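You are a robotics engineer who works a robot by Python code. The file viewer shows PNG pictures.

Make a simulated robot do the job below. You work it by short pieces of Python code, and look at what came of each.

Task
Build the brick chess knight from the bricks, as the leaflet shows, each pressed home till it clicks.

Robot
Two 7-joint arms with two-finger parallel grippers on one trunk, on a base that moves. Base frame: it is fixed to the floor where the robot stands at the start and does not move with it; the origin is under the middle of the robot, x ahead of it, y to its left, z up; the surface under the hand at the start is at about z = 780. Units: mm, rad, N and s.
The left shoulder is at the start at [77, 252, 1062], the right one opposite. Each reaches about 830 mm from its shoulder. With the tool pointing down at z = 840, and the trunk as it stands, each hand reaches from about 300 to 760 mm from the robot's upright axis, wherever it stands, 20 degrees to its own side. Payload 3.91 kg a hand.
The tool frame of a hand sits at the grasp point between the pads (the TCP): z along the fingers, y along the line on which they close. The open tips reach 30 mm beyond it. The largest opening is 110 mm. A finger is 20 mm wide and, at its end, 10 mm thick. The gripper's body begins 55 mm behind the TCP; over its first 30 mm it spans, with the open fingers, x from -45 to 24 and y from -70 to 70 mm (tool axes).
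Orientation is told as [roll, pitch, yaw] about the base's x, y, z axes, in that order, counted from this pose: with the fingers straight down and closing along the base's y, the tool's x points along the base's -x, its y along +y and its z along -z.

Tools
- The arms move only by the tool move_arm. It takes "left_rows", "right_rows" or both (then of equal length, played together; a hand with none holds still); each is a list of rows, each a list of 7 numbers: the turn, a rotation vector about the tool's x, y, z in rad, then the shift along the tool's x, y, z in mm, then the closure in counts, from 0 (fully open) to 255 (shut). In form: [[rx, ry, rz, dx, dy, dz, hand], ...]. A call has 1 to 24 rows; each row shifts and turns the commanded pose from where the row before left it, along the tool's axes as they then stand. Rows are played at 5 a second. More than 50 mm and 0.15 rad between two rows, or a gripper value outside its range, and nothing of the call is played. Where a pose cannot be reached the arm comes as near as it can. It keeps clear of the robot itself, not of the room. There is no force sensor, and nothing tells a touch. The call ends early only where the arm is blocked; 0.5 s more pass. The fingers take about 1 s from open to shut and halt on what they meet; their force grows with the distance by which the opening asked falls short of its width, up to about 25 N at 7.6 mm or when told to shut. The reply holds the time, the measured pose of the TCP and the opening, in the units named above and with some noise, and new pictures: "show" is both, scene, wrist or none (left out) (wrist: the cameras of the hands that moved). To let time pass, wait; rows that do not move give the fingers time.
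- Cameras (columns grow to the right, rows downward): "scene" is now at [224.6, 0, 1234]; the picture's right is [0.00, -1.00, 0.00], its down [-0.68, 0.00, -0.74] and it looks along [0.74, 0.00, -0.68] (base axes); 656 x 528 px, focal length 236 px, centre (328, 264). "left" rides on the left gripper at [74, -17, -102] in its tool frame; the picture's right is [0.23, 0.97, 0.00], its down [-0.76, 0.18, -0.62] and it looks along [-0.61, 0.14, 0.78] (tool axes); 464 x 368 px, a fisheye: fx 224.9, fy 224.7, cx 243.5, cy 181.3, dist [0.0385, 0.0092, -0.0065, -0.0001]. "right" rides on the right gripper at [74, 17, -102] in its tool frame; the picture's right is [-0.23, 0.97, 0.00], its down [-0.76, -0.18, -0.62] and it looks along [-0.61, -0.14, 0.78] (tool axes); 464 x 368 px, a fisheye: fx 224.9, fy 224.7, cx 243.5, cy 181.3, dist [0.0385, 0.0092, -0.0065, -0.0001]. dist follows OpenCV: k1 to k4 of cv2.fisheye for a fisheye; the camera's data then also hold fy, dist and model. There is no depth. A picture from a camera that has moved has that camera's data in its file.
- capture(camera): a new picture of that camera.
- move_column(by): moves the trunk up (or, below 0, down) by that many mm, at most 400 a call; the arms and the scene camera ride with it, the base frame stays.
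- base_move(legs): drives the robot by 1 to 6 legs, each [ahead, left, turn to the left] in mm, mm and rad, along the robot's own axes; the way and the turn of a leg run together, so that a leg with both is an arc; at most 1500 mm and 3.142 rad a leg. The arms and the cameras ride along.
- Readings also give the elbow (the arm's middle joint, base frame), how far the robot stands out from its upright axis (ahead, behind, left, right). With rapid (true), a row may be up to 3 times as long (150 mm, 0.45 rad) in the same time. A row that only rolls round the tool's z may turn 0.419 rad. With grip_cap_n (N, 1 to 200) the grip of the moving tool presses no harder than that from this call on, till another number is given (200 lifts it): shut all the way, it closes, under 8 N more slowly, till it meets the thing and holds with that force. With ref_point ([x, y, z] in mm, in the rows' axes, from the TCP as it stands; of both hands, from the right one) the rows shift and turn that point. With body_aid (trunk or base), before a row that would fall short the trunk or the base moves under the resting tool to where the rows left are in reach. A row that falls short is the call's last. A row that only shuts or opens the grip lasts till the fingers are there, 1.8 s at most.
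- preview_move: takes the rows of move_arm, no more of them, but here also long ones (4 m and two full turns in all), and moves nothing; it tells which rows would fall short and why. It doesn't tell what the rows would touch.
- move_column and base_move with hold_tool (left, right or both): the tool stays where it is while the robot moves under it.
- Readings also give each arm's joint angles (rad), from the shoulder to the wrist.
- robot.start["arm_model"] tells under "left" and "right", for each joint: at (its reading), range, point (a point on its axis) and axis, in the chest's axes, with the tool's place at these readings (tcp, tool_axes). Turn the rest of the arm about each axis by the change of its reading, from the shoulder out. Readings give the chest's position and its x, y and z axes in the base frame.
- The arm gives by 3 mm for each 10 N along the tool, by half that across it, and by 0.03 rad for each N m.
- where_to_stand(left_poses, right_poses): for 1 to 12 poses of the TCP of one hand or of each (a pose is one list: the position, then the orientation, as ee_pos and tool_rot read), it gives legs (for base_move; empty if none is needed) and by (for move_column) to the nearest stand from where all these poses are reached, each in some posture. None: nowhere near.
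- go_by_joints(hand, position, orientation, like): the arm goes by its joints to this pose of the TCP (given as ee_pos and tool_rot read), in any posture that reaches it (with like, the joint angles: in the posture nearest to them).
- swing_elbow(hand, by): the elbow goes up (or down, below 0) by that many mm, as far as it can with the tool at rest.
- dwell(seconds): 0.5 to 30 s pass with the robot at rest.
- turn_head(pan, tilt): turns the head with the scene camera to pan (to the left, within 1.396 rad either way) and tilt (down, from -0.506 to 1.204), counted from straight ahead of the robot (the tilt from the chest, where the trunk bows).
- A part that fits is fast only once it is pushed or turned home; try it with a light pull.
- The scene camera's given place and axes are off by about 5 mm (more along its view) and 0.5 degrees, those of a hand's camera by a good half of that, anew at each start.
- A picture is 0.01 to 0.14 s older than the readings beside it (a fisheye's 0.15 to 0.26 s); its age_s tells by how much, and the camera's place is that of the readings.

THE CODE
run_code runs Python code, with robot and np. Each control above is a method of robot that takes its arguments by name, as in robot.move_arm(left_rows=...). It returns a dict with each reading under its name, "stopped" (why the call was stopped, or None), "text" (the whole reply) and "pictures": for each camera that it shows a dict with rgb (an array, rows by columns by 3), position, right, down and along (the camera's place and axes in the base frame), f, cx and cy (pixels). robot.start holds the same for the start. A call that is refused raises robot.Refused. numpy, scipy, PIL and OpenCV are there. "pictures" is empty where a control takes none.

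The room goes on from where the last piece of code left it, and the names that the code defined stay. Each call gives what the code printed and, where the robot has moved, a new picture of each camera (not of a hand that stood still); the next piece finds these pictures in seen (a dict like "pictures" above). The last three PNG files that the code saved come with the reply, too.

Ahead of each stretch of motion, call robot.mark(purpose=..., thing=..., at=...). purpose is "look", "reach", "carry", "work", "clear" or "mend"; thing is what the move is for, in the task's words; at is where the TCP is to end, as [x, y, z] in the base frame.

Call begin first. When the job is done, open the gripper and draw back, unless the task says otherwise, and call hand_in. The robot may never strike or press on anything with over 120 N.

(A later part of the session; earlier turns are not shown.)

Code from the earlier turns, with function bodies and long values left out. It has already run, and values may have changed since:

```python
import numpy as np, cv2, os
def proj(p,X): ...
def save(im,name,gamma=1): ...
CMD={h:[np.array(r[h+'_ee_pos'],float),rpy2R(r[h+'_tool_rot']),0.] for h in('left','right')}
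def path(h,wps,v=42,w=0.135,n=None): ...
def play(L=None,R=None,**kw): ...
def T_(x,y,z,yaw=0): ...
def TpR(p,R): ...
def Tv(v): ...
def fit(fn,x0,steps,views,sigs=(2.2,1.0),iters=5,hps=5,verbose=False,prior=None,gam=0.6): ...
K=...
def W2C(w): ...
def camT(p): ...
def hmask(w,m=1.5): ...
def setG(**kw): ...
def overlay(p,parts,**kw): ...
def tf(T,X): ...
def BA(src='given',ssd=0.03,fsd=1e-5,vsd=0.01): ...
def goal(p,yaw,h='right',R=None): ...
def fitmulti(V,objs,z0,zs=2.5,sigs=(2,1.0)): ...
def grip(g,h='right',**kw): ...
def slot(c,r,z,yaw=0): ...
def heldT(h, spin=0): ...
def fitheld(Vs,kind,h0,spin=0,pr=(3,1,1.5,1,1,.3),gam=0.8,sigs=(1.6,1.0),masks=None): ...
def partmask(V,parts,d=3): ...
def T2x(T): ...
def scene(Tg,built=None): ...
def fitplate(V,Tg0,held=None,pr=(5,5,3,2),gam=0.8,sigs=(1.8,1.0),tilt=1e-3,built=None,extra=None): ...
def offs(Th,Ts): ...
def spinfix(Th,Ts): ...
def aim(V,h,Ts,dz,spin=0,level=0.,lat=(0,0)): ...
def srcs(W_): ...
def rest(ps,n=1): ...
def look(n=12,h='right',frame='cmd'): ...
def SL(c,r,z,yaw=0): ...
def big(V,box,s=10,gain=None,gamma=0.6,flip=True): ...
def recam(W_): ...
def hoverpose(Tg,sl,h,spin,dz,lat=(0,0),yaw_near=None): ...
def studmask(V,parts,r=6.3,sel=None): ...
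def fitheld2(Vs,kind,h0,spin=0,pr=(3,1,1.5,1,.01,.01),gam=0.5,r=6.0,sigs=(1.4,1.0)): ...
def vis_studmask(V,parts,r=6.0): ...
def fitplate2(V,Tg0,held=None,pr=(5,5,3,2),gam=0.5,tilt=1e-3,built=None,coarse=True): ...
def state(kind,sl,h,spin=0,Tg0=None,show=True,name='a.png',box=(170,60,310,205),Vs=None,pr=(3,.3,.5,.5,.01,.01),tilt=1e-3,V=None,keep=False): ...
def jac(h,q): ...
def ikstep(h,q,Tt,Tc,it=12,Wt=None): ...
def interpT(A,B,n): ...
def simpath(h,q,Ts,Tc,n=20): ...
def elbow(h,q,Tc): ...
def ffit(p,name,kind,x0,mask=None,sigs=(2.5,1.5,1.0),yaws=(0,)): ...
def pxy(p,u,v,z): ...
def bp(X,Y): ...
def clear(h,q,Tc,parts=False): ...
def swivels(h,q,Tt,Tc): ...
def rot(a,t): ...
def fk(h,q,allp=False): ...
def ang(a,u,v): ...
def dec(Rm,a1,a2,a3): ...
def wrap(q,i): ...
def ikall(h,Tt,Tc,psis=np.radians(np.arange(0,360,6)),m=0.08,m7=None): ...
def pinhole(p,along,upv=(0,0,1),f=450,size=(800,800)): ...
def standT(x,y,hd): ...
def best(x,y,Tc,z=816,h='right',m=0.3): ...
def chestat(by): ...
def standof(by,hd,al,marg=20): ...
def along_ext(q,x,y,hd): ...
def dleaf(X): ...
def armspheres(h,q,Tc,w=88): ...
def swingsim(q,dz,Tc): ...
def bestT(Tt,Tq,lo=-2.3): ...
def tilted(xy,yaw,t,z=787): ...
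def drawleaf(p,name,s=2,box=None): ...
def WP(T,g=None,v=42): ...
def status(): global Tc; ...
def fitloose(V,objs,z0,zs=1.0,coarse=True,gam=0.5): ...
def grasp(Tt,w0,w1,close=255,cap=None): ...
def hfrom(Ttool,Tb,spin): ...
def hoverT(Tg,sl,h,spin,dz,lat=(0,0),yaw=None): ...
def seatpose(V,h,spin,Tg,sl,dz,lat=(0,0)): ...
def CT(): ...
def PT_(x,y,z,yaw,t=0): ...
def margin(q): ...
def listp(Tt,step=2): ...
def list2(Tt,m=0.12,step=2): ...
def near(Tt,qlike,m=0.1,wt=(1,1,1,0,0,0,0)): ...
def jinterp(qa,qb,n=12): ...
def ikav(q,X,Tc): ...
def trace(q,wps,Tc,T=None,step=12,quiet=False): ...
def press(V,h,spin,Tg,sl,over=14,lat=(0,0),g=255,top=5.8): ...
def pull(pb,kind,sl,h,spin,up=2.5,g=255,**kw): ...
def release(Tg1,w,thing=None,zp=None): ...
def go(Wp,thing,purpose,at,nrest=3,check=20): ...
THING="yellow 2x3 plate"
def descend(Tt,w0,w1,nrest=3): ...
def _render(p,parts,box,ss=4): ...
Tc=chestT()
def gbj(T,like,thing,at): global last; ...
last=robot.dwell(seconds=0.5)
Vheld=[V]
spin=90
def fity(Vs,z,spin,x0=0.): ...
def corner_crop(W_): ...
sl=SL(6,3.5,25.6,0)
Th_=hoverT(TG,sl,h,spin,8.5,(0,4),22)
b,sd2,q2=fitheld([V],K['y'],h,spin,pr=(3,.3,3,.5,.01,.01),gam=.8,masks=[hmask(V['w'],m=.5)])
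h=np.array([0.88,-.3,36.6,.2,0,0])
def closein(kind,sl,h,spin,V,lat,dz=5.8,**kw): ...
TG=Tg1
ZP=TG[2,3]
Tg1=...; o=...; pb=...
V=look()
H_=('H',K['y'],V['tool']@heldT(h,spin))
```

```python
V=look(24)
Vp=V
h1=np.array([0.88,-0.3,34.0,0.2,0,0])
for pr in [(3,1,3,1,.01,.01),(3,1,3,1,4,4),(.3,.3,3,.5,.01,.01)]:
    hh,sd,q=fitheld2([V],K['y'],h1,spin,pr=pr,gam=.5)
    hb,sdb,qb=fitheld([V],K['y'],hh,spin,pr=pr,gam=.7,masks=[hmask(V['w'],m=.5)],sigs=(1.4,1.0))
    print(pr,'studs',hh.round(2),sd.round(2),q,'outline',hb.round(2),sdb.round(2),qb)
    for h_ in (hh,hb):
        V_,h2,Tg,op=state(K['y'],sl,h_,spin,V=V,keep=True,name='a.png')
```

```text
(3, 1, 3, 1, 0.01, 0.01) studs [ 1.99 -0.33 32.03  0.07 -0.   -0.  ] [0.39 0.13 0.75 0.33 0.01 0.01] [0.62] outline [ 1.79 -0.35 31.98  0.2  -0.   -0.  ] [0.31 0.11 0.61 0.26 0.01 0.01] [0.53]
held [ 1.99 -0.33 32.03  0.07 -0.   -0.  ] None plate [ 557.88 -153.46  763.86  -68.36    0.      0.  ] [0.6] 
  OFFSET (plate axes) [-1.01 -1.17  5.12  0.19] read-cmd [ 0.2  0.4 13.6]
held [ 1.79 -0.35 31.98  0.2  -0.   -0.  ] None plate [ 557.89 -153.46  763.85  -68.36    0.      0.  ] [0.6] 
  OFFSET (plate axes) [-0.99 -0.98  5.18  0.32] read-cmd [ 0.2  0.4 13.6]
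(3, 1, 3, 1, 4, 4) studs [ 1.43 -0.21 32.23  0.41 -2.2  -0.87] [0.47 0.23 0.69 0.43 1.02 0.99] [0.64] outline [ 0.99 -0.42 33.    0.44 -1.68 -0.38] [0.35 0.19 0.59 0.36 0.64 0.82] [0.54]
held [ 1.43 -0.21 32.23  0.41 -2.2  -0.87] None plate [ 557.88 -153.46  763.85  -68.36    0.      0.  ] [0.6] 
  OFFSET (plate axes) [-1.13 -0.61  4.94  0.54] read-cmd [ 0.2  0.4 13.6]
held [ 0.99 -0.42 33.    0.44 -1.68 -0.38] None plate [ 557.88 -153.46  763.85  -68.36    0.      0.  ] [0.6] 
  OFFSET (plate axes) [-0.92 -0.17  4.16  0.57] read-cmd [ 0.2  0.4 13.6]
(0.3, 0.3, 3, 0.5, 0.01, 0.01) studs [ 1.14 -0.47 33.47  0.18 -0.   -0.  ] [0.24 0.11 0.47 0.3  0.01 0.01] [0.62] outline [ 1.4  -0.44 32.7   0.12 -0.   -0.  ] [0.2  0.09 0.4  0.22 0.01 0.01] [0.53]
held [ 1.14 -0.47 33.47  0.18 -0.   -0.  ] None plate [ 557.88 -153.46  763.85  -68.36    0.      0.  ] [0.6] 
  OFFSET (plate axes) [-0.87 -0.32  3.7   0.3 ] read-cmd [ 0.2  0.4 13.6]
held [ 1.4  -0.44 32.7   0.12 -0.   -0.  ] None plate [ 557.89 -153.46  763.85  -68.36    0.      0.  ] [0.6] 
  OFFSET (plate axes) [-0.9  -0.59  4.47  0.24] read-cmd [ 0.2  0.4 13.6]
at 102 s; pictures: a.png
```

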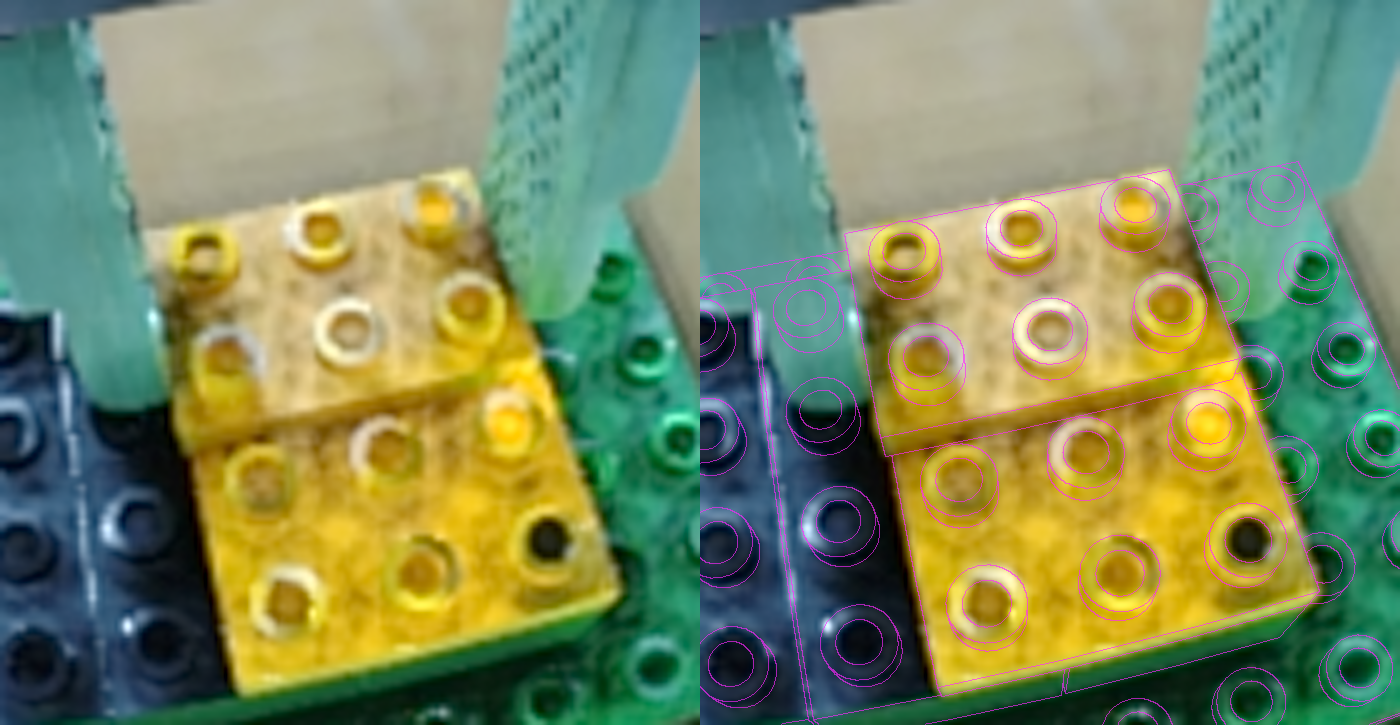

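```python
h=np.array([1.55,-0.36,32.45,0.2,0,0])
V_,h2,Tg,op=state(K['y'],sl,h,spin,V=V,keep=True,show=False)
TG=T_(Tg[0,3],Tg[1,3],ZP,T2x(Tg)[3]);print(T2x(TG))
pa,Ra=seatpose(V,h,spin,TG,sl,5.8,(0,0));p0=CMD['right'][0].copy();R0=CMD['right'][1].copy()
print(pa-p0)
robot.mark(purpose="mend",thing=THING,at=[float(v) for v in pa])
play(R=rest(path('right',[(np.r_[p0[:2],pa[2]],R0,255,7),(pa,Ra,255,4)]),3))
V,h_,Tg,op=state(K['y'],sl,h,spin,keep=True)
for pr in [(3,.3,3,.5,.01,.01)]:
    hh,sd,q=fitheld2([V],K['y'],h,spin,pr=pr,gam=.5)
    hb,sdb,qb=fitheld([V],K['y'],hh,spin,pr=pr,gam=.7,masks=[hmask(V['w'],m=.5)],sigs=(1.4,1.0))
    print(pr,'studs',hh.round(2),sd.round(2),q,'outline',hb.round(2),sdb.round(2),qb)
print(V['w'])
```

```text
held [ 1.55 -0.36 32.45  0.2   0.    0.  ] None plate [ 557.88 -153.46  763.85  -68.36    0.      0.  ] [0.6] 
  OFFSET (plate axes) [-0.98 -0.74  4.71  0.32] read-cmd [ 0.2  0.4 13.6]
[ 557.88439363 -153.46219789  776.41038415  -68.36349986]
[ 1.05024335 -0.64762187 13.65000166]
right t 103.4 pos [ 582.8 -169.2  841. ] err [-0.1 -0.2  0.7] rpy [ 0.  -0.1 21.4] rerr [ 0.04 -0.11 -0.07] w 46.9 q [-0.161, 1.963, -1.726, 1.937, 1.487, 0.705, 0.66]
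held [ 1.55 -0.36 32.45  0.2   0.    0.  ] None plate [ 557.99 -153.47  777.62  -68.05    0.      0.  ] [0.61] 
  OFFSET (plate axes) [ 0.04 -0.23  4.59 -0.31] read-cmd [-0.1 -0.2  0.7]
(3, 0.3, 3, 0.5, 0.01, 0.01) studs [ 2.2  -0.22 31.12 -0.03 -0.   -0.  ] [0.45 0.13 0.85 0.33 0.01 0.01] [0.55] outline [ 2.07 -0.26 31.36 -0.31 -0.   -0.  ] [0.26 0.11 0.51 0.26 0.01 0.01] [0.5]
46.9
at 103 s; pictures: scene, a.png
```

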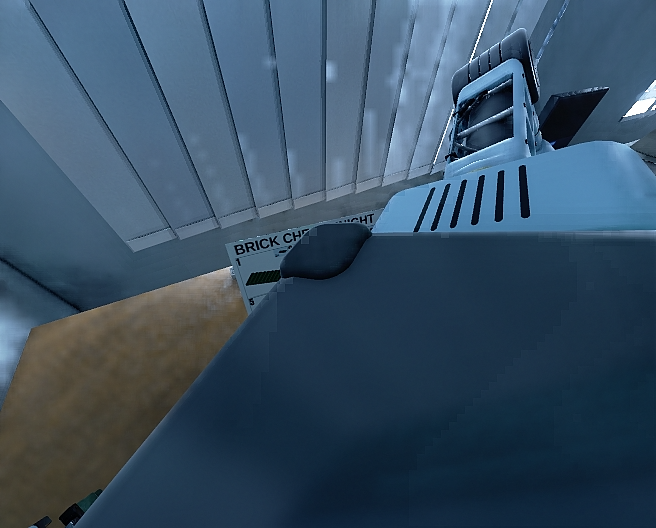

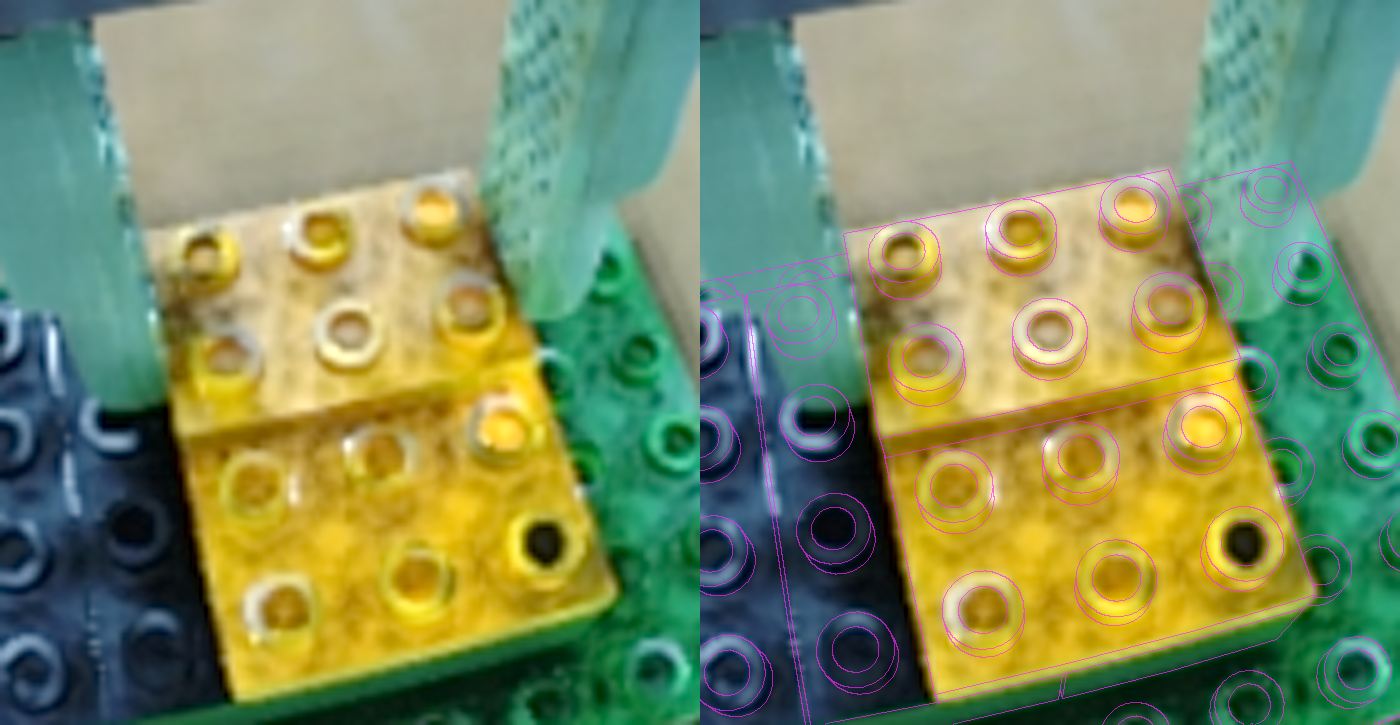

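```python
P_=[];
for i in range(12):
    r=robot.capture(camera='right'); P_.append(np.r_[r['pictures']['right']['position'],r.get('right_ee_pos',[0,0,0])])
P_=np.array(P_);print(P_.mean(0).round(2),P_.std(0).round(2)); print(r.keys()); print(r['text'][:600])
print('given Vp',Vp['given'][:3,3].round(2),'V',V['given'][:3,3].round(2), 'model',camT(Vp)[:3,3].round(2),camT(V)[:3,3].round(2))
print(np.array(Vp['q']),np.array(V['q']))
for W_ in (Vp,V): print((Tc@fk('right',W_['q']))[:3,3].round(2))
```

```text
[ 509.  -180.2  942.7    0.     0.     0. ] [0. 0. 0. 0. 0. 0.]
dict_keys(['stopped', 'text', 'taken', 'pictures'])
taken
given Vp [ 507.  -179.6  941.2] V [ 509.  -180.2  942.7] model [ 506.68 -179.89  931.69] [ 507.66 -180.12  945.34]
[-0.161  1.96  -1.724  1.934  1.487  0.702  0.651] [-0.161  1.963 -1.726  1.937  1.487  0.705  0.66 ]
[ 582.87 -168.91  838.69]
[ 582.82 -168.53  839.9 ]
at 103 s; pictures: none, as the robot has not moved
```

```python
Vh=V
TG=T_(Tg[0,3],Tg[1,3],ZP,-68.15)
p0=CMD['right'][0].copy();R0=CMD['right'][1].copy()
p1=p0+TG[:3,1]*0.4
pb=np.r_[p1[:2],ZP+25.6+32.45]
robot.mark(purpose="work",thing=THING,at=[float(v) for v in pb])
play(R=rest(path('right',[(p1,R0,255,4),(p1-[0,0,2.5],R0,255,1.5),(pb-[0,0,8],R0,255,3.5)]),3))
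V,h_,Tg,op=state(K['y'],sl,h,spin,keep=True)
for pr in [(3,.3,3,.5,.01,.01)]:
    hh,sd,q=fitheld2([V],K['y'],h,spin,pr=pr,gam=.5)
    hb,sdb,qb=fitheld([V],K['y'],hh,spin,pr=pr,gam=.7,masks=[hmask(V['w'],m=.5)],sigs=(1.4,1.0))
    print(pr,'studs',hh.round(2),sd.round(2),q,'outline',hb.round(2),sdb.round(2),qb)
print(V['w'])
```

```text
right t 105.5 pos [ 581.9 -169.   838.6] err [-1.4 -0.2 12.1] rpy [ 0.  -0.1 21.4] rerr [ 0.04 -0.11 -0.07] w 46.9 q [-0.161, 1.96, -1.723, 1.929, 1.478, 0.703, 0.67]
held [ 1.55 -0.36 32.45  0.2   0.    0.  ] None plate [ 558.09 -154.13  763.67  -68.06    0.      0.  ] [0.59] 
  OFFSET (plate axes) [-0.62  0.33  4.74 -0.3 ] read-cmd [-1.4 -0.2 12.1]
(3, 0.3, 3, 0.5, 0.01, 0.01) studs [ 1.44 -0.39 32.78  0.17 -0.   -0.  ] [0.35 0.11 0.65 0.27 0.01 0.01] [0.64] outline [ 2.01 -0.32 31.75 -0.04 -0.   -0.  ] [0.26 0.1  0.51 0.23 0.01 0.01] [0.53]
46.9
at 106 s; pictures: scene, a.png
```

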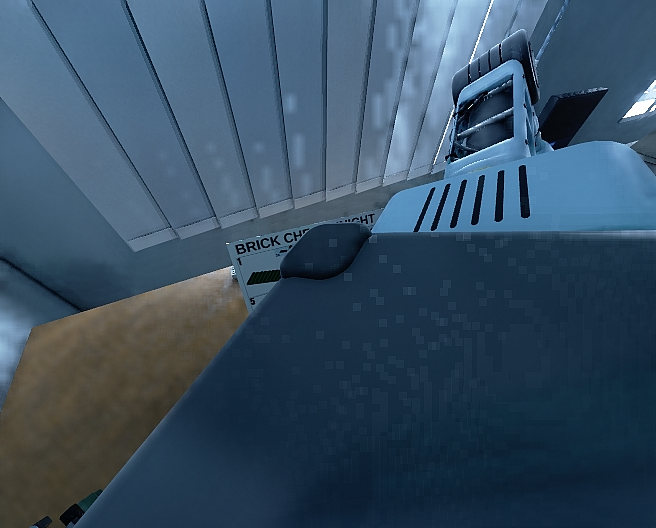

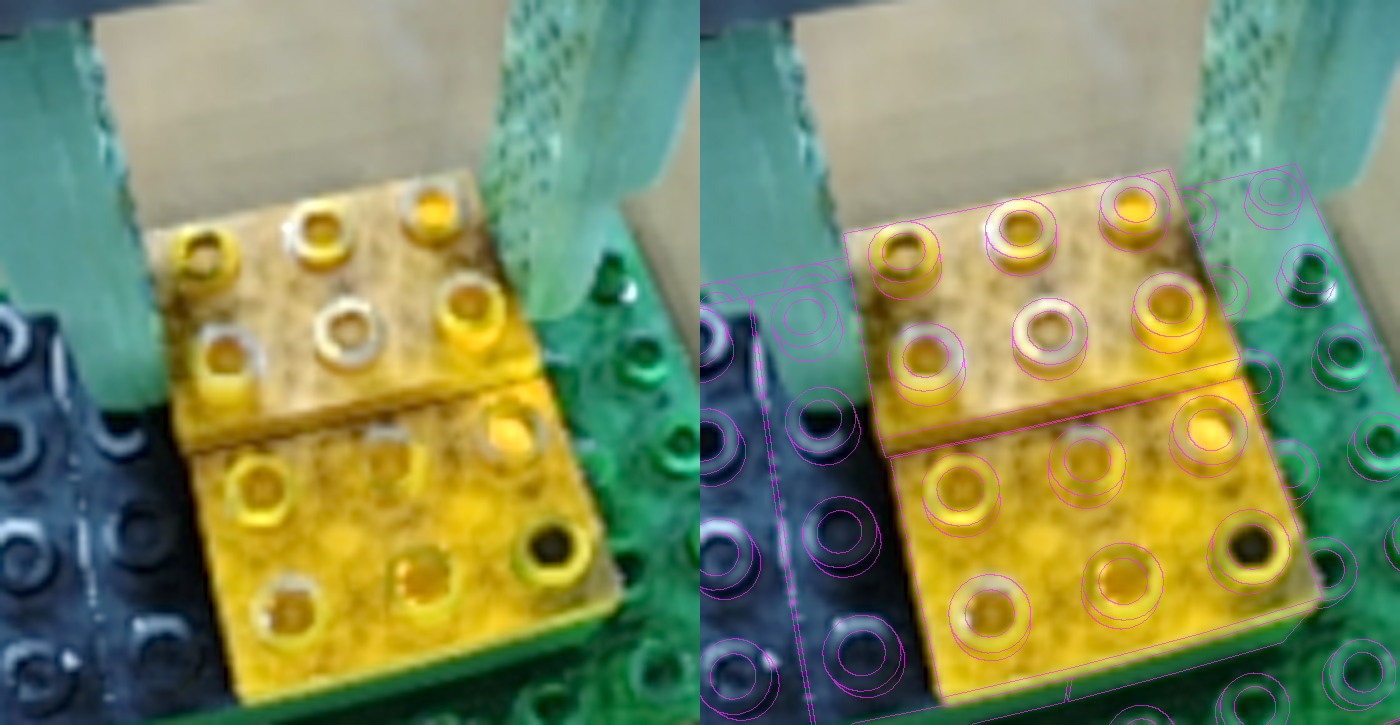

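```python
Vl=V
p0=CMD['right'][0].copy();R0=CMD['right'][1].copy()
p1=p0+TG[:3,0]*0.9-TG[:3,1]*0.3
play(R=rest(path('right',[(p1,R0,255,0.5)]),3))
V,h_,Tg,op=state(K['y'],sl,h,spin,keep=True)
for pr in [(3,.3,3,.5,.01,.01)]:
    hh,sd,q=fitheld2([V],K['y'],h,spin,pr=pr,gam=.5)
    hb,sdb,qb=fitheld([V],K['y'],hh,spin,pr=pr,gam=.7,masks=[hmask(V['w'],m=.5)],sigs=(1.4,1.0))
    print(pr,'studs',hh.round(2),sd.round(2),q,'outline',hb.round(2),sdb.round(2),qb)
print(V['w'])
```

```text
right t 106.6 pos [ 581.9 -169.1  838.6] err [-1.4  0.7 12.1] rpy [ 0.1 -0.1 21.4] rerr [ 0.1  -0.09 -0.07] w 46.9 q [-0.161, 1.958, -1.723, 1.927, 1.477, 0.705, 0.674]
held [ 1.55 -0.36 32.45  0.2   0.    0.  ] None plate [ 558.19 -155.07  763.69  -68.02    0.      0.  ] [0.6] 
  OFFSET (plate axes) [-0.61  0.27  4.72 -0.34] read-cmd [-1.4  0.7 12.1]
(3, 0.3, 3, 0.5, 0.01, 0.01) studs [ 1.93 -0.28 31.72  0.02 -0.   -0.  ] [0.46 0.14 0.85 0.33 0.01 0.01] [0.53] outline [ 2.71 -0.19 30.47 -0.42 -0.   -0.  ] [0.32 0.11 0.6  0.25 0.01 0.01] [0.47]
46.9
at 107 s; pictures: scene, a.png
```

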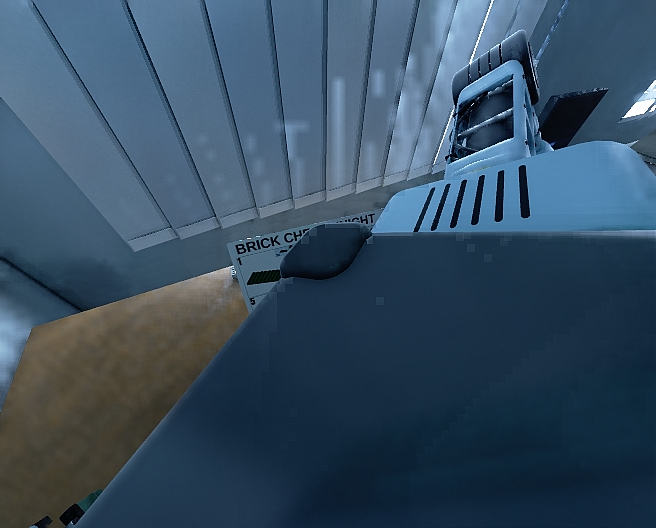

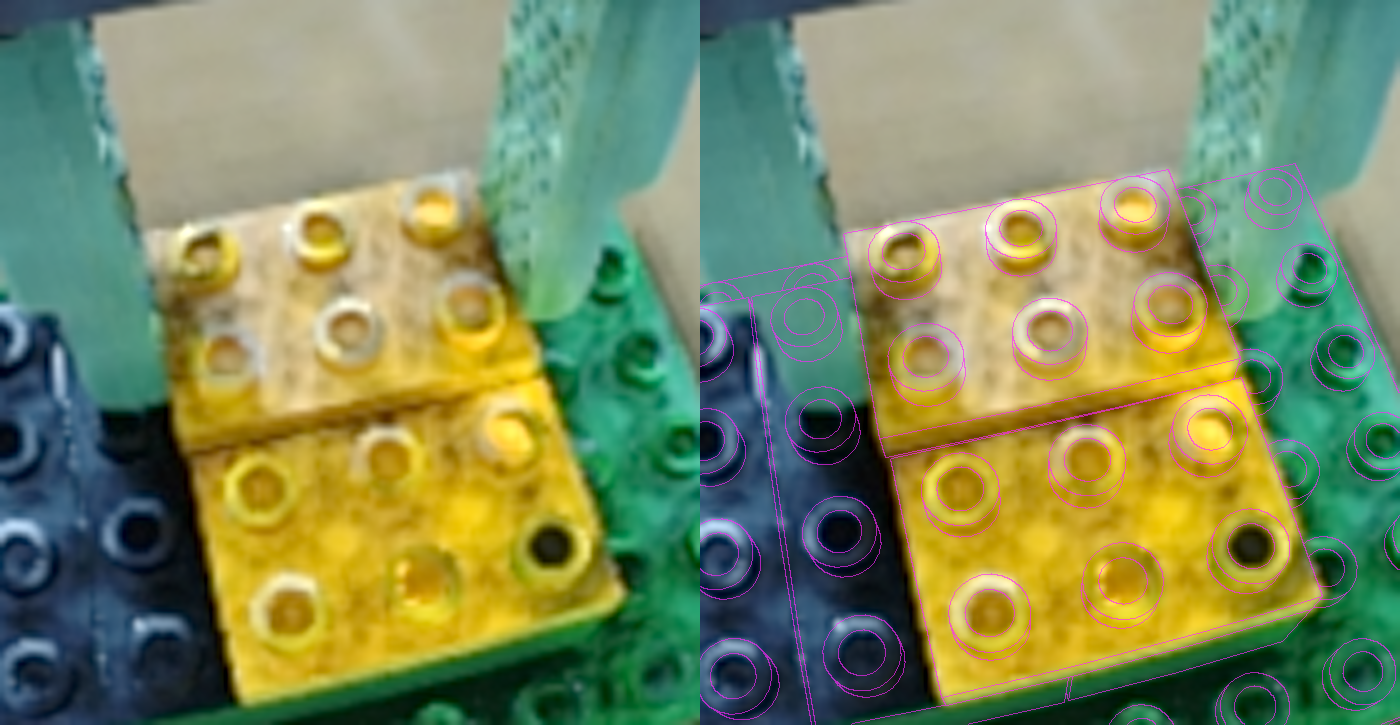

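```python
p2=p0+TG[:3,0]*0.55-TG[:3,1]*0.3;p2[2]=838.0
play(R=rest(path('right',[(p2,R0,255,4)]),3))
V,h_,Tg,op=state(K['y'],sl,h,spin,keep=True)
print(V['w'])
```

```text
right t 107.9 pos [ 583.4 -168.7  840.3] err [0.2 0.7 2.3] rpy [ 0.1  0.  21.4] rerr [ 0.05  0.02 -0.07] w 46.9 q [-0.161, 1.963, -1.724, 1.934, 1.48, 0.705, 0.667]
held [ 1.55 -0.36 32.45  0.2   0.    0.  ] None plate [ 558.03 -154.68  775.21  -68.05    0.      0.  ] [0.6] 
  OFFSET (plate axes) [-0.55  0.29  4.74 -0.31] read-cmd [0.2 0.7 2.3]
46.9
at 108 s; pictures: scene, a.png
```

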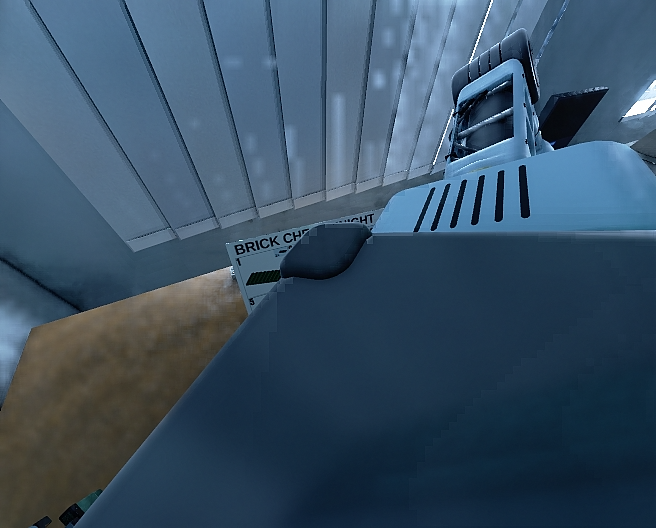

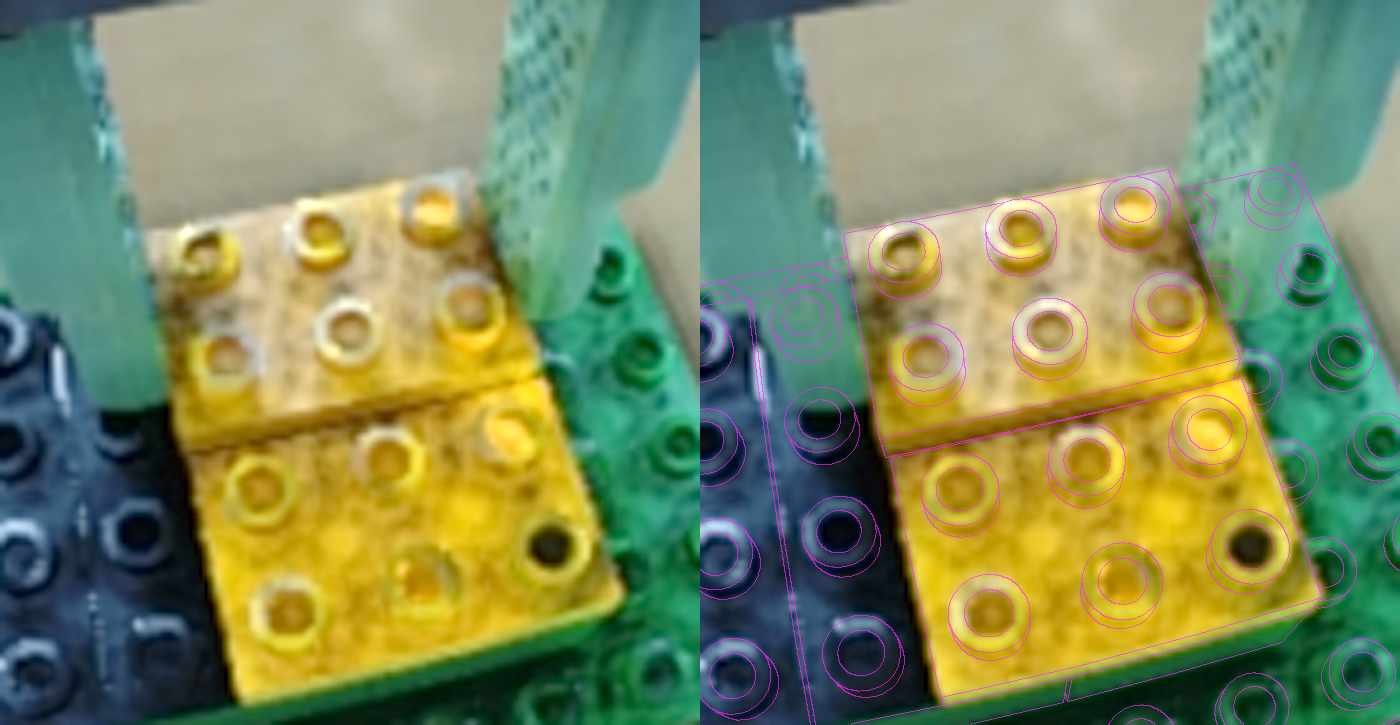

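```python
p3=Vh['cmd'][:3,3]+TG[:3,1]*0.15+TG[:3,0]*0.05;p3[2]=840.1
play(R=rest(path('right',[(p3,R0,255,4)]),3))
V,h_,Tg,op=state(K['y'],sl,h,spin,keep=True)
print(V['w'])
```

```text
right t 108.8 pos [ 583.4 -168.5  840.4] err [0.3 0.5 0.3] rpy [ 0.  -0.1 21.4] rerr [ 0.04 -0.11 -0.07] w 46.9 q [-0.161, 1.965, -1.724, 1.937, 1.485, 0.703, 0.661]
held [ 1.55 -0.36 32.45  0.2   0.    0.  ] None plate [ 557.86 -154.27  777.15  -68.07    0.      0.  ] [0.6] 
  OFFSET (plate axes) [-0.6   0.35  4.9  -0.29] read-cmd [0.3 0.5 0.3]
46.9
at 109 s; pictures: scene, a.png
```

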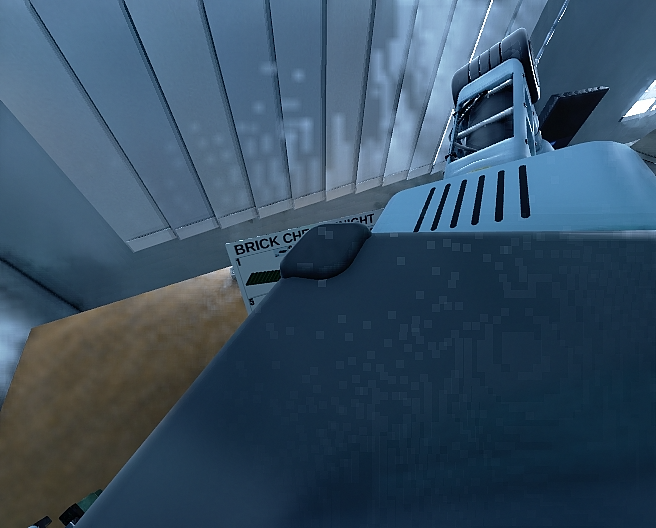

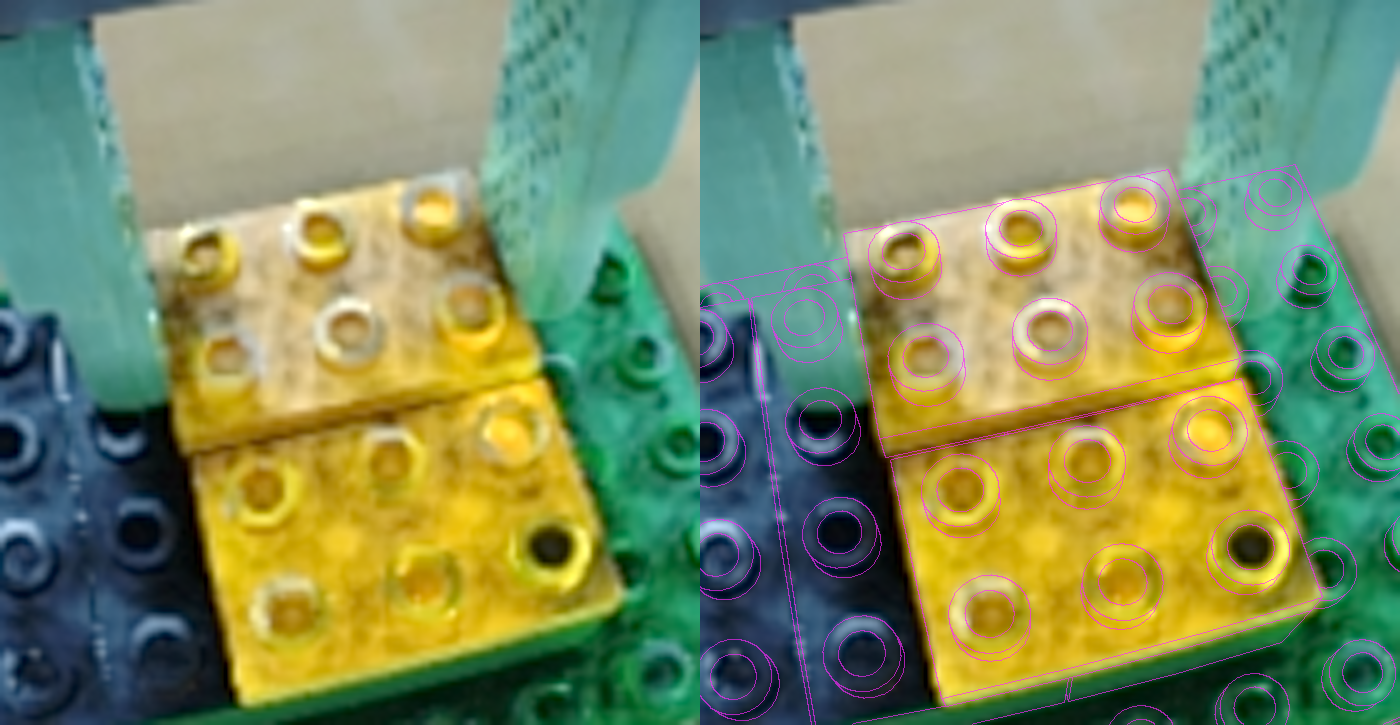

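```python
def shift(A,B,box):
    x0,y0,x1,y1=box
    f=lambda W_:cv2.GaussianBlur(np.log(W_['rgb'].astype(np.float32).mean(2)+8),(0,0),0.9)
    a,b=f(A),f(B);a=a-cv2.GaussianBlur(a,(0,0),6);b=b-cv2.GaussianBlur(b,(0,0),6)
    M=np.array([[1,0,x0],[0,1,y0]],np.float32)
    cc,M=cv2.findTransformECC(a[y0:y1,x0:x1].copy(),b,M,cv2.MOTION_TRANSLATION,(3,60,1e-5),None,1)
    return (M[:,2]-[x0,y0]).round(2),round(cc,2)
bx={'r2':(320,160,345,200),'greenL':(345,30,375,140),'greenR':(145,60,185,150),'y1':(190,70,265,120),'held':(205,130,275,165),'leaf':(420,125,460,200),'cable':(20,120,110,200),'blk':(290,70,335,130)}
for nm,W_ in (('Vp',Vp),('Vl',Vl),('V',V)):
    print(nm,{k:shift(Vh,W_,b) for k,b in bx.items()})
im=np.ascontiguousarray(np.clip(V['rgb'],0,255).astype(np.uint8))
for k,b in bx.items(): cv2.rectangle(im,b[:2],b[2:],(255,0,0),1)
save(cv2.resize(im,None,fx=2,fy=2),'a.png')
```

```text
Vp {'r2': (array([-0.57,  0.35]), 0.88), 'greenL': (array([-0.84,  1.96]), 0.9), 'greenR': (array([-0.61,  0.26]), 0.84), 'y1': (array([-0.86,  0.68]), 0.91), 'held': (array([-0.13, -0.1 ]), 0.91), 'leaf': (array([-1.65,  2.35]), 0.98), 'cable': (array([-0.96, -1.02]), 0.97), 'blk': (array([-0.73,  1.76]), 0.64)}
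Vl {'r2': (array([-0.23, -0.11]), 0.94), 'greenL': (array([-0.79, -0.6 ]), 0.91), 'greenR': (array([-1.14, -0.4 ]), 0.83), 'y1': (array([-1.25, -0.5 ]), 0.91), 'held': (array([-0.06, -0.01]), 0.91), 'leaf': (array([-0.28, -0.41]), 0.99), 'cable': (array([-0.56, -0.12]), 0.98), 'blk': (array([-0.92, -0.76]), 0.71)}
V {'r2': (array([-0.02, -0.26]), 0.96), 'greenL': (array([-0.76, -0.7 ]), 0.93), 'greenR': (array([-0.9 , -0.62]), 0.85), 'y1': (array([-1.18, -0.69]), 0.93), 'held': (array([-0.02, -0.11]), 0.95), 'leaf': (array([ 0.28, -0.55]), 0.99), 'cable': (array([ 0.22, -0.11]), 0.98), 'blk': (array([-1.09, -0.85]), 0.73)}
at 109 s; pictures: a.png
```

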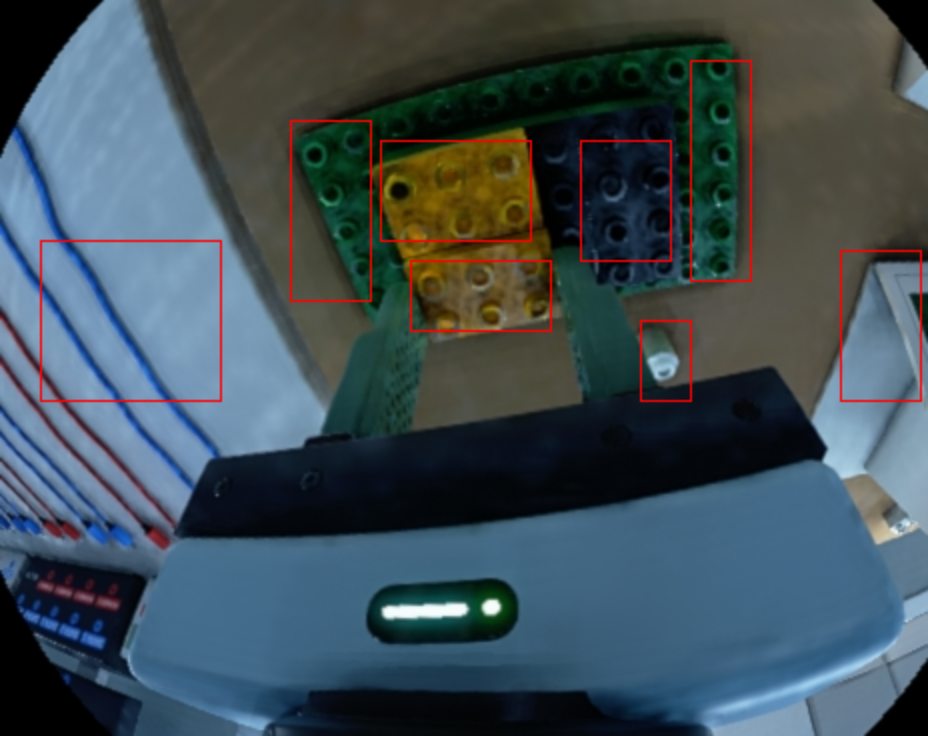

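```python
Vn=look(24)
ims=[big(W_,(195,105,285,140),s=13,gamma=0.8) for W_ in (Vp,Vh,Vl,Vn)]
save(np.vstack(ims[:2]),'a.png');save(np.vstack(ims[2:]),'b.png')
# profile across the seam, in the held plate's near-face plane
Th=heldT(h,spin)
print(Th.round(2))
for nm,W_ in (('Vp',Vp),('Vh',Vh),('Vl',Vl),('Vn',Vn)):
    T=W_['tool']@Th
    sgn=1 if np.linalg.norm(tf(T,np.array([[0,15.65,0]]))[0]-camT(W_)[:3,3])<np.linalg.norm(tf(T,np.array([[0,-15.65,0]]))[0]-camT(W_)[:3,3]) else -1
    zs=np.arange(10,-6.1,-1);pr_=[]
    for z in zs:
        uv=proj(W_,tf(T,np.array([[x,sgn*15.65,z] for x in np.arange(-20,20.1,1)]))).astype(np.float32)
        pr_.append(cv2.remap(W_['rgb'].astype(np.float32),uv[:,0][None],uv[:,1][None],cv2.INTER_CUBIC)[0].mean(0))
    pr_=np.array(pr_);print(nm,'R',pr_[:,0].round().astype(int));print('   B',pr_[:,2].round().astype(int))
print('z   ',zs.astype(int))
```

```text
[[ 0.    1.    0.    1.55]
 [ 1.   -0.    0.   -0.36]
 [ 0.    0.   -1.   32.45]
 [ 0.    0.    0.    1.  ]]
Vp R [106 106 103  94  82  75  70  67  63  61  63  70  78  85  88  89  88]
   B [19 21 19 13  5  2  2  2  2  3  6 12 18 23 24 22 20]
Vh R [112 113 110 100  88  79  74  72  70  69  68  69  73  79  84  88  90]
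   B [21 23 21 14  6  2  1  1  1  2  3  5  9 15 21 24 25]
Vl R [107 108 106  98  88  81  76  72  63  55  53  60  68  72  75  80  84]
   B [21 22 20 14  6  3  2  3  2  0  0  4  9 12 13 15 17]
Vn R [106 107 106  99  91  84  80  75  66  56  55  64  75  81  84  87  92]
   B [18 19 18 12  6  2  2  2  1  0  0  3  8 11 12 14 16]
z    [10  9  8  7  6  5  4  3  2  1  0 -1 -2 -3 -4 -5 -6]
at 109 s; pictures: a.png, b.png
```

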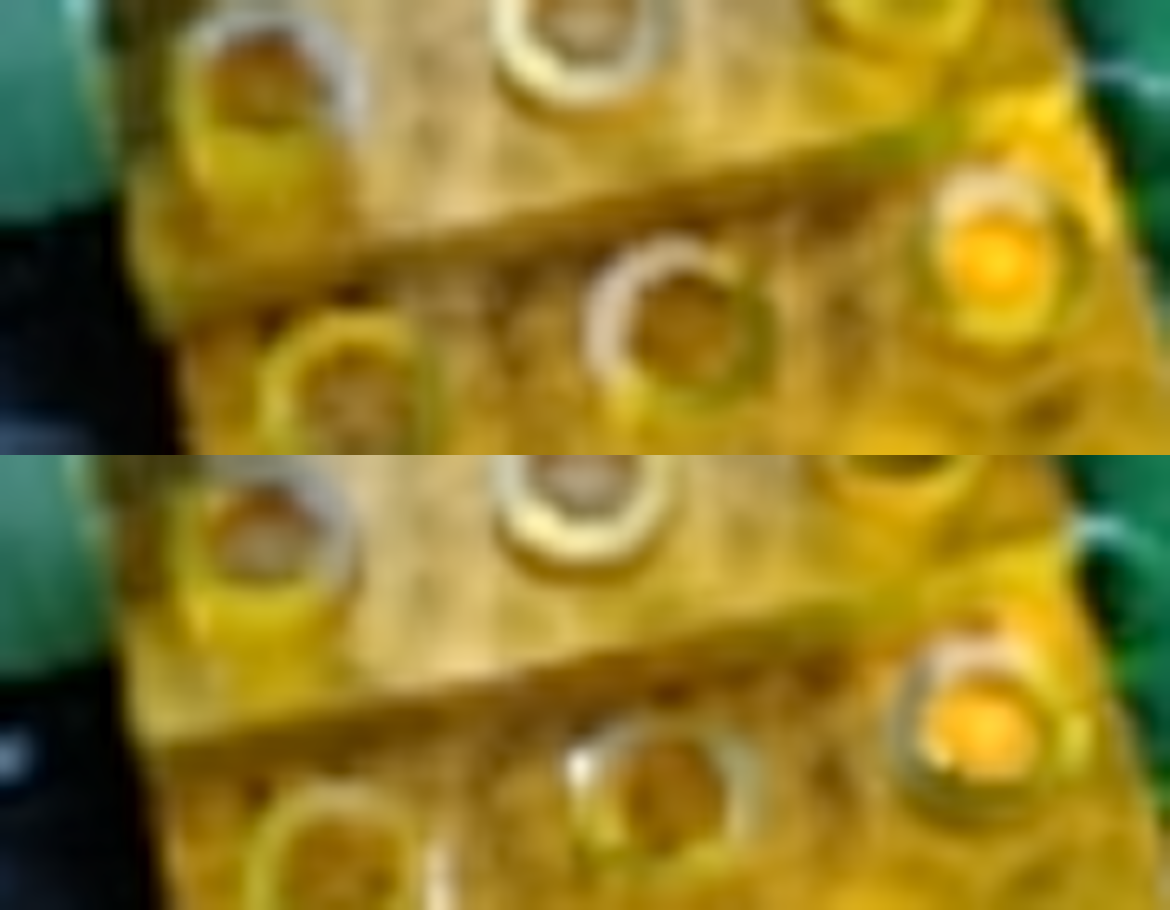

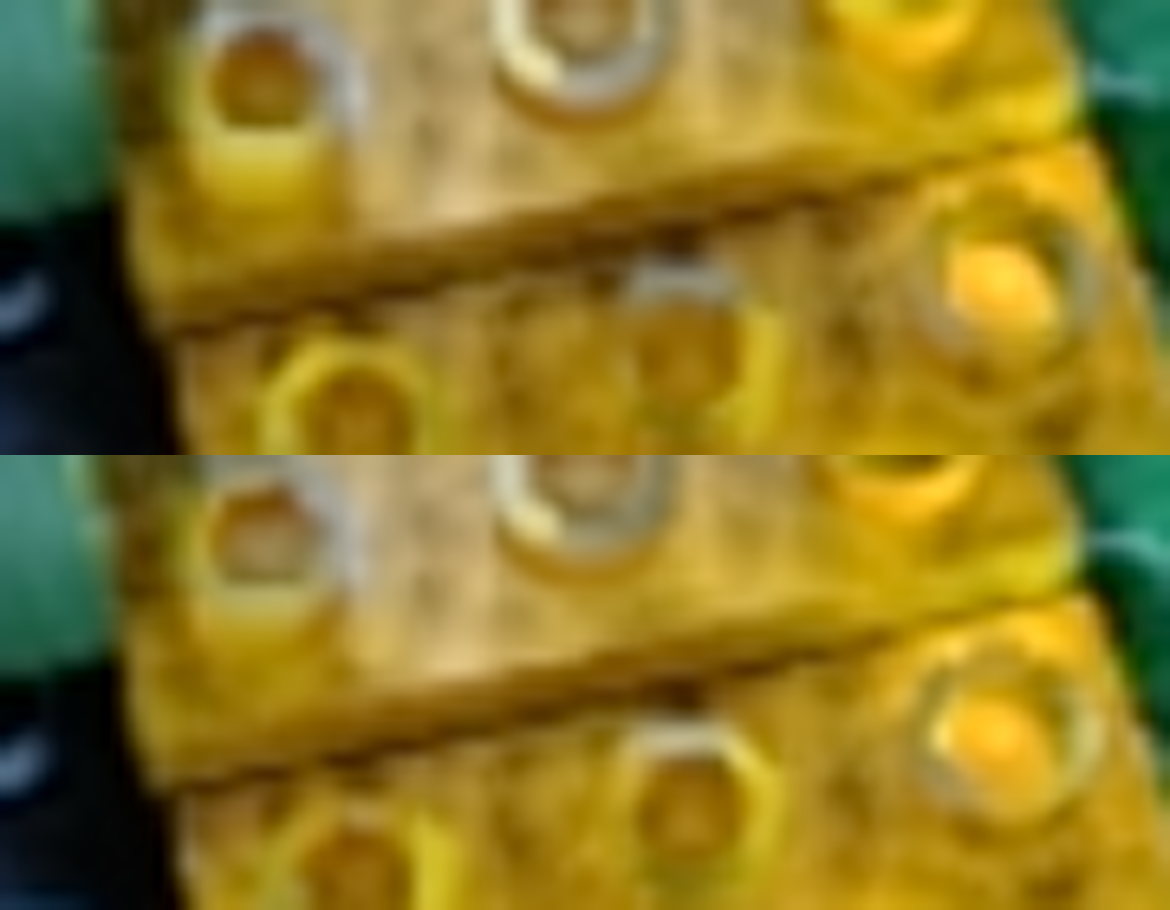

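```python
p4=p3+TG[:3,0]*0.65-TG[:3,1]*0.3+[0,0,0.6]
robot.mark(purpose="mend",thing=THING,at=[float(v) for v in p4])
play(R=rest(path('right',[(p4,R0,255,4)]),3))
V,h_,Tg,op=state(K['y'],sl,h,spin,keep=True)
print({k:shift(Vn,V,b) for k,b in bx.items()})
```

```text
right t 109.7 pos [ 583.3 -169.3  840.4] err [ 0.3  0.4 -0.3] rpy [ 0.  -0.1 21.4] rerr [ 0.04 -0.11 -0.07] w 46.9 q [-0.162, 1.965, -1.728, 1.936, 1.482, 0.707, 0.663]
held [ 1.55 -0.36 32.45  0.2   0.    0.  ] None plate [ 557.95 -154.01  776.86  -68.08    0.      0.  ] [0.59] 
  OFFSET (plate axes) [ 0.25 -0.13  5.79 -0.28] read-cmd [ 0.3  0.4 -0.3]
{'r2': (array([ 0.32, -0.24]), 0.97), 'greenL': (array([0.43, 0.19]), 0.94), 'greenR': (array([1.54, 0.02]), 0.88), 'y1': (array([ 1.51, -0.36]), 0.9), 'held': (array([0.07, 0.02]), 0.99), 'leaf': (array([-0.12, -0.12]), 1.0), 'cable': (array([ 0.79, -0.44]), 0.98), 'blk': (array([0.99, 0.01]), 0.82)}
at 110 s; pictures: scene, a.png
```

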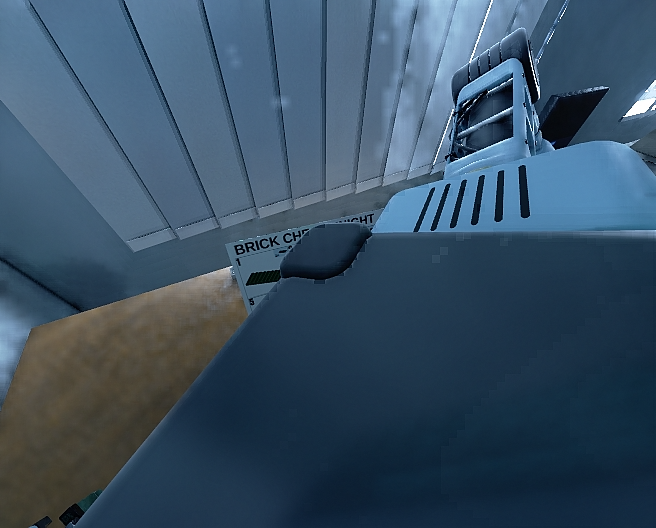

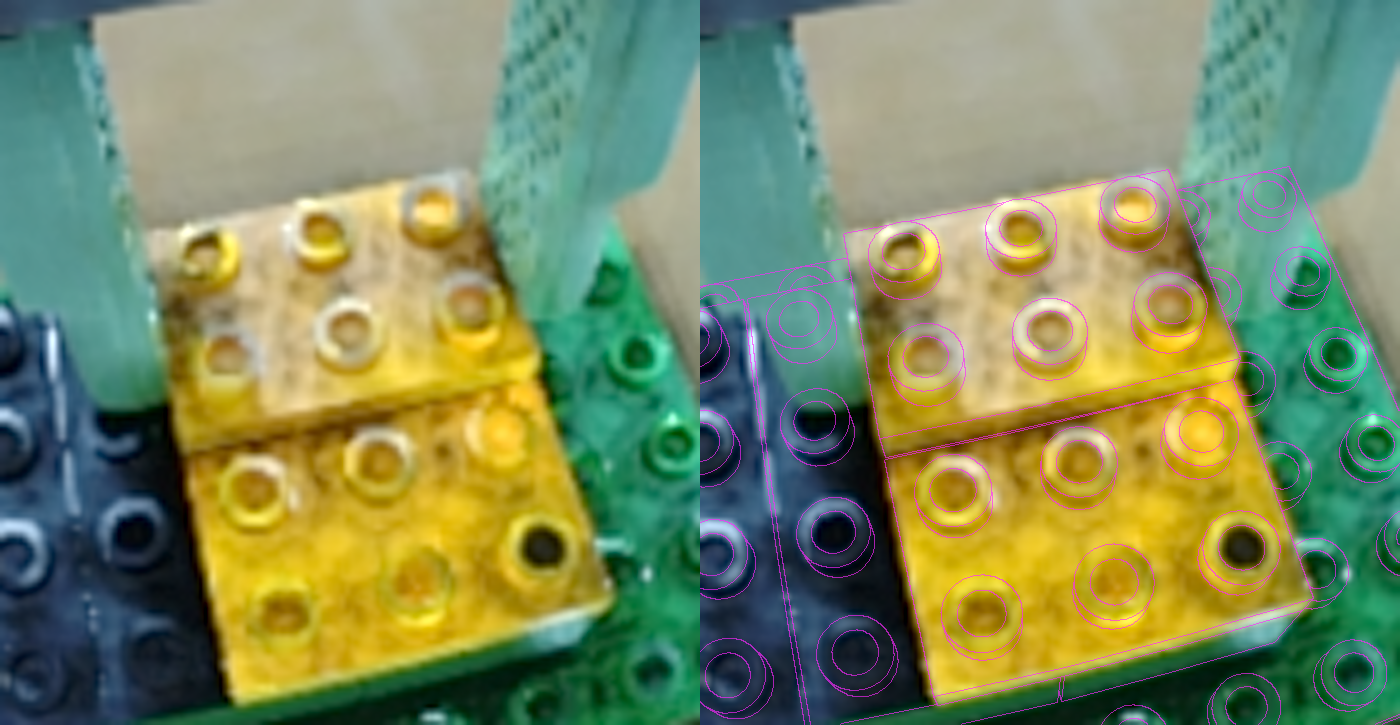

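```python
TG=T_(Tg[0,3],Tg[1,3],ZP,-68.07)
robot.mark(purpose="mend",thing=THING,at=[float(p4[0]),float(p4[1]),float(p4[2]+16)])
play(R=[(p4,R0,W2C(54))]+rest(path('right',[(p4+[0,0,16],R0,W2C(54),9)])[0:0]+[(p4+[0,0,8],R0,W2C(54)),(p4+[0,0,16],R0,W2C(54))],3))
def lying(V,kind,sl,Tg0,dz=4.6,show=True,box=(170,40,320,195),name='a.png',pr=(2,2,2,2,.01,.01),gam=.5):
    """pose of a part that lies on its slot, relative to the build"""
    H_=('H',kind,Tg0@T_(0,0,dz)@sl)
    Tg,x,sd,q=fitplate2(V,Tg0,H_)
    Tx=lambda x:Tg@T_(*(sl[:3,3]+x[:3]))@T_(0,0,0,x[3])@Tv([0,0,0,x[4],x[5],0])@TpR([0,0,0],sl[:3,:3])
    x0=np.array([0,0,dz,0,0,0.]);y=x0.copy()
    for sg in (1.6,1.0):
        y,sd,q2=fit(lambda x:[(V,[('H',kind,Tx(x))])],y,[.3,.3,.8,.7,1.5,1.5],[dict(mask=V['mask']*studmask(V,[('H',kind,Tx(y))],6.0))],sigs=(sg,),iters=7,prior=(x0,pr),gam=gam,hps=4)
    print('plate',x.round(2),q,'part offset',y.round(2),sd.round(2),q2)
    if show: save(overlay(V,scene(Tg)+[('H',kind,Tx(y))],s=5,box=box),name)
    return Tg,y
V=look(20)
Tg,y=lying(V,K['y'],sl,TG)
Tg,y=lying(V,K['y'],sl,TG,pr=(2,2,.01,2,.01,.01))
```

```text
right t 111.7 pos [ 582.4 -170.4  857.2] err [-0.6 -0.7  0.5] rpy [ 0.  -0.1 21.4] rerr [ 0.04 -0.11 -0.07] w 53.7 q [-0.173, 2.0, -1.747, 1.955, 1.457, 0.737, 0.682]
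plate [ 557.53 -153.75  777.45  -68.04    0.      0.  ] [0.57] part offset [ 0.12 -1.01  4.97 -1.14  0.    0.  ] [0.17 0.45 0.96 0.44 0.01 0.01] [0.6]
plate [ 557.53 -153.75  777.45  -68.04    0.      0.  ] [0.57] part offset [ 0.17 -0.83  4.6  -1.12  0.    0.  ] [0.14 0.12 0.01 0.44 0.01 0.01] [0.6]
at 112 s; pictures: scene, right, a.png
```

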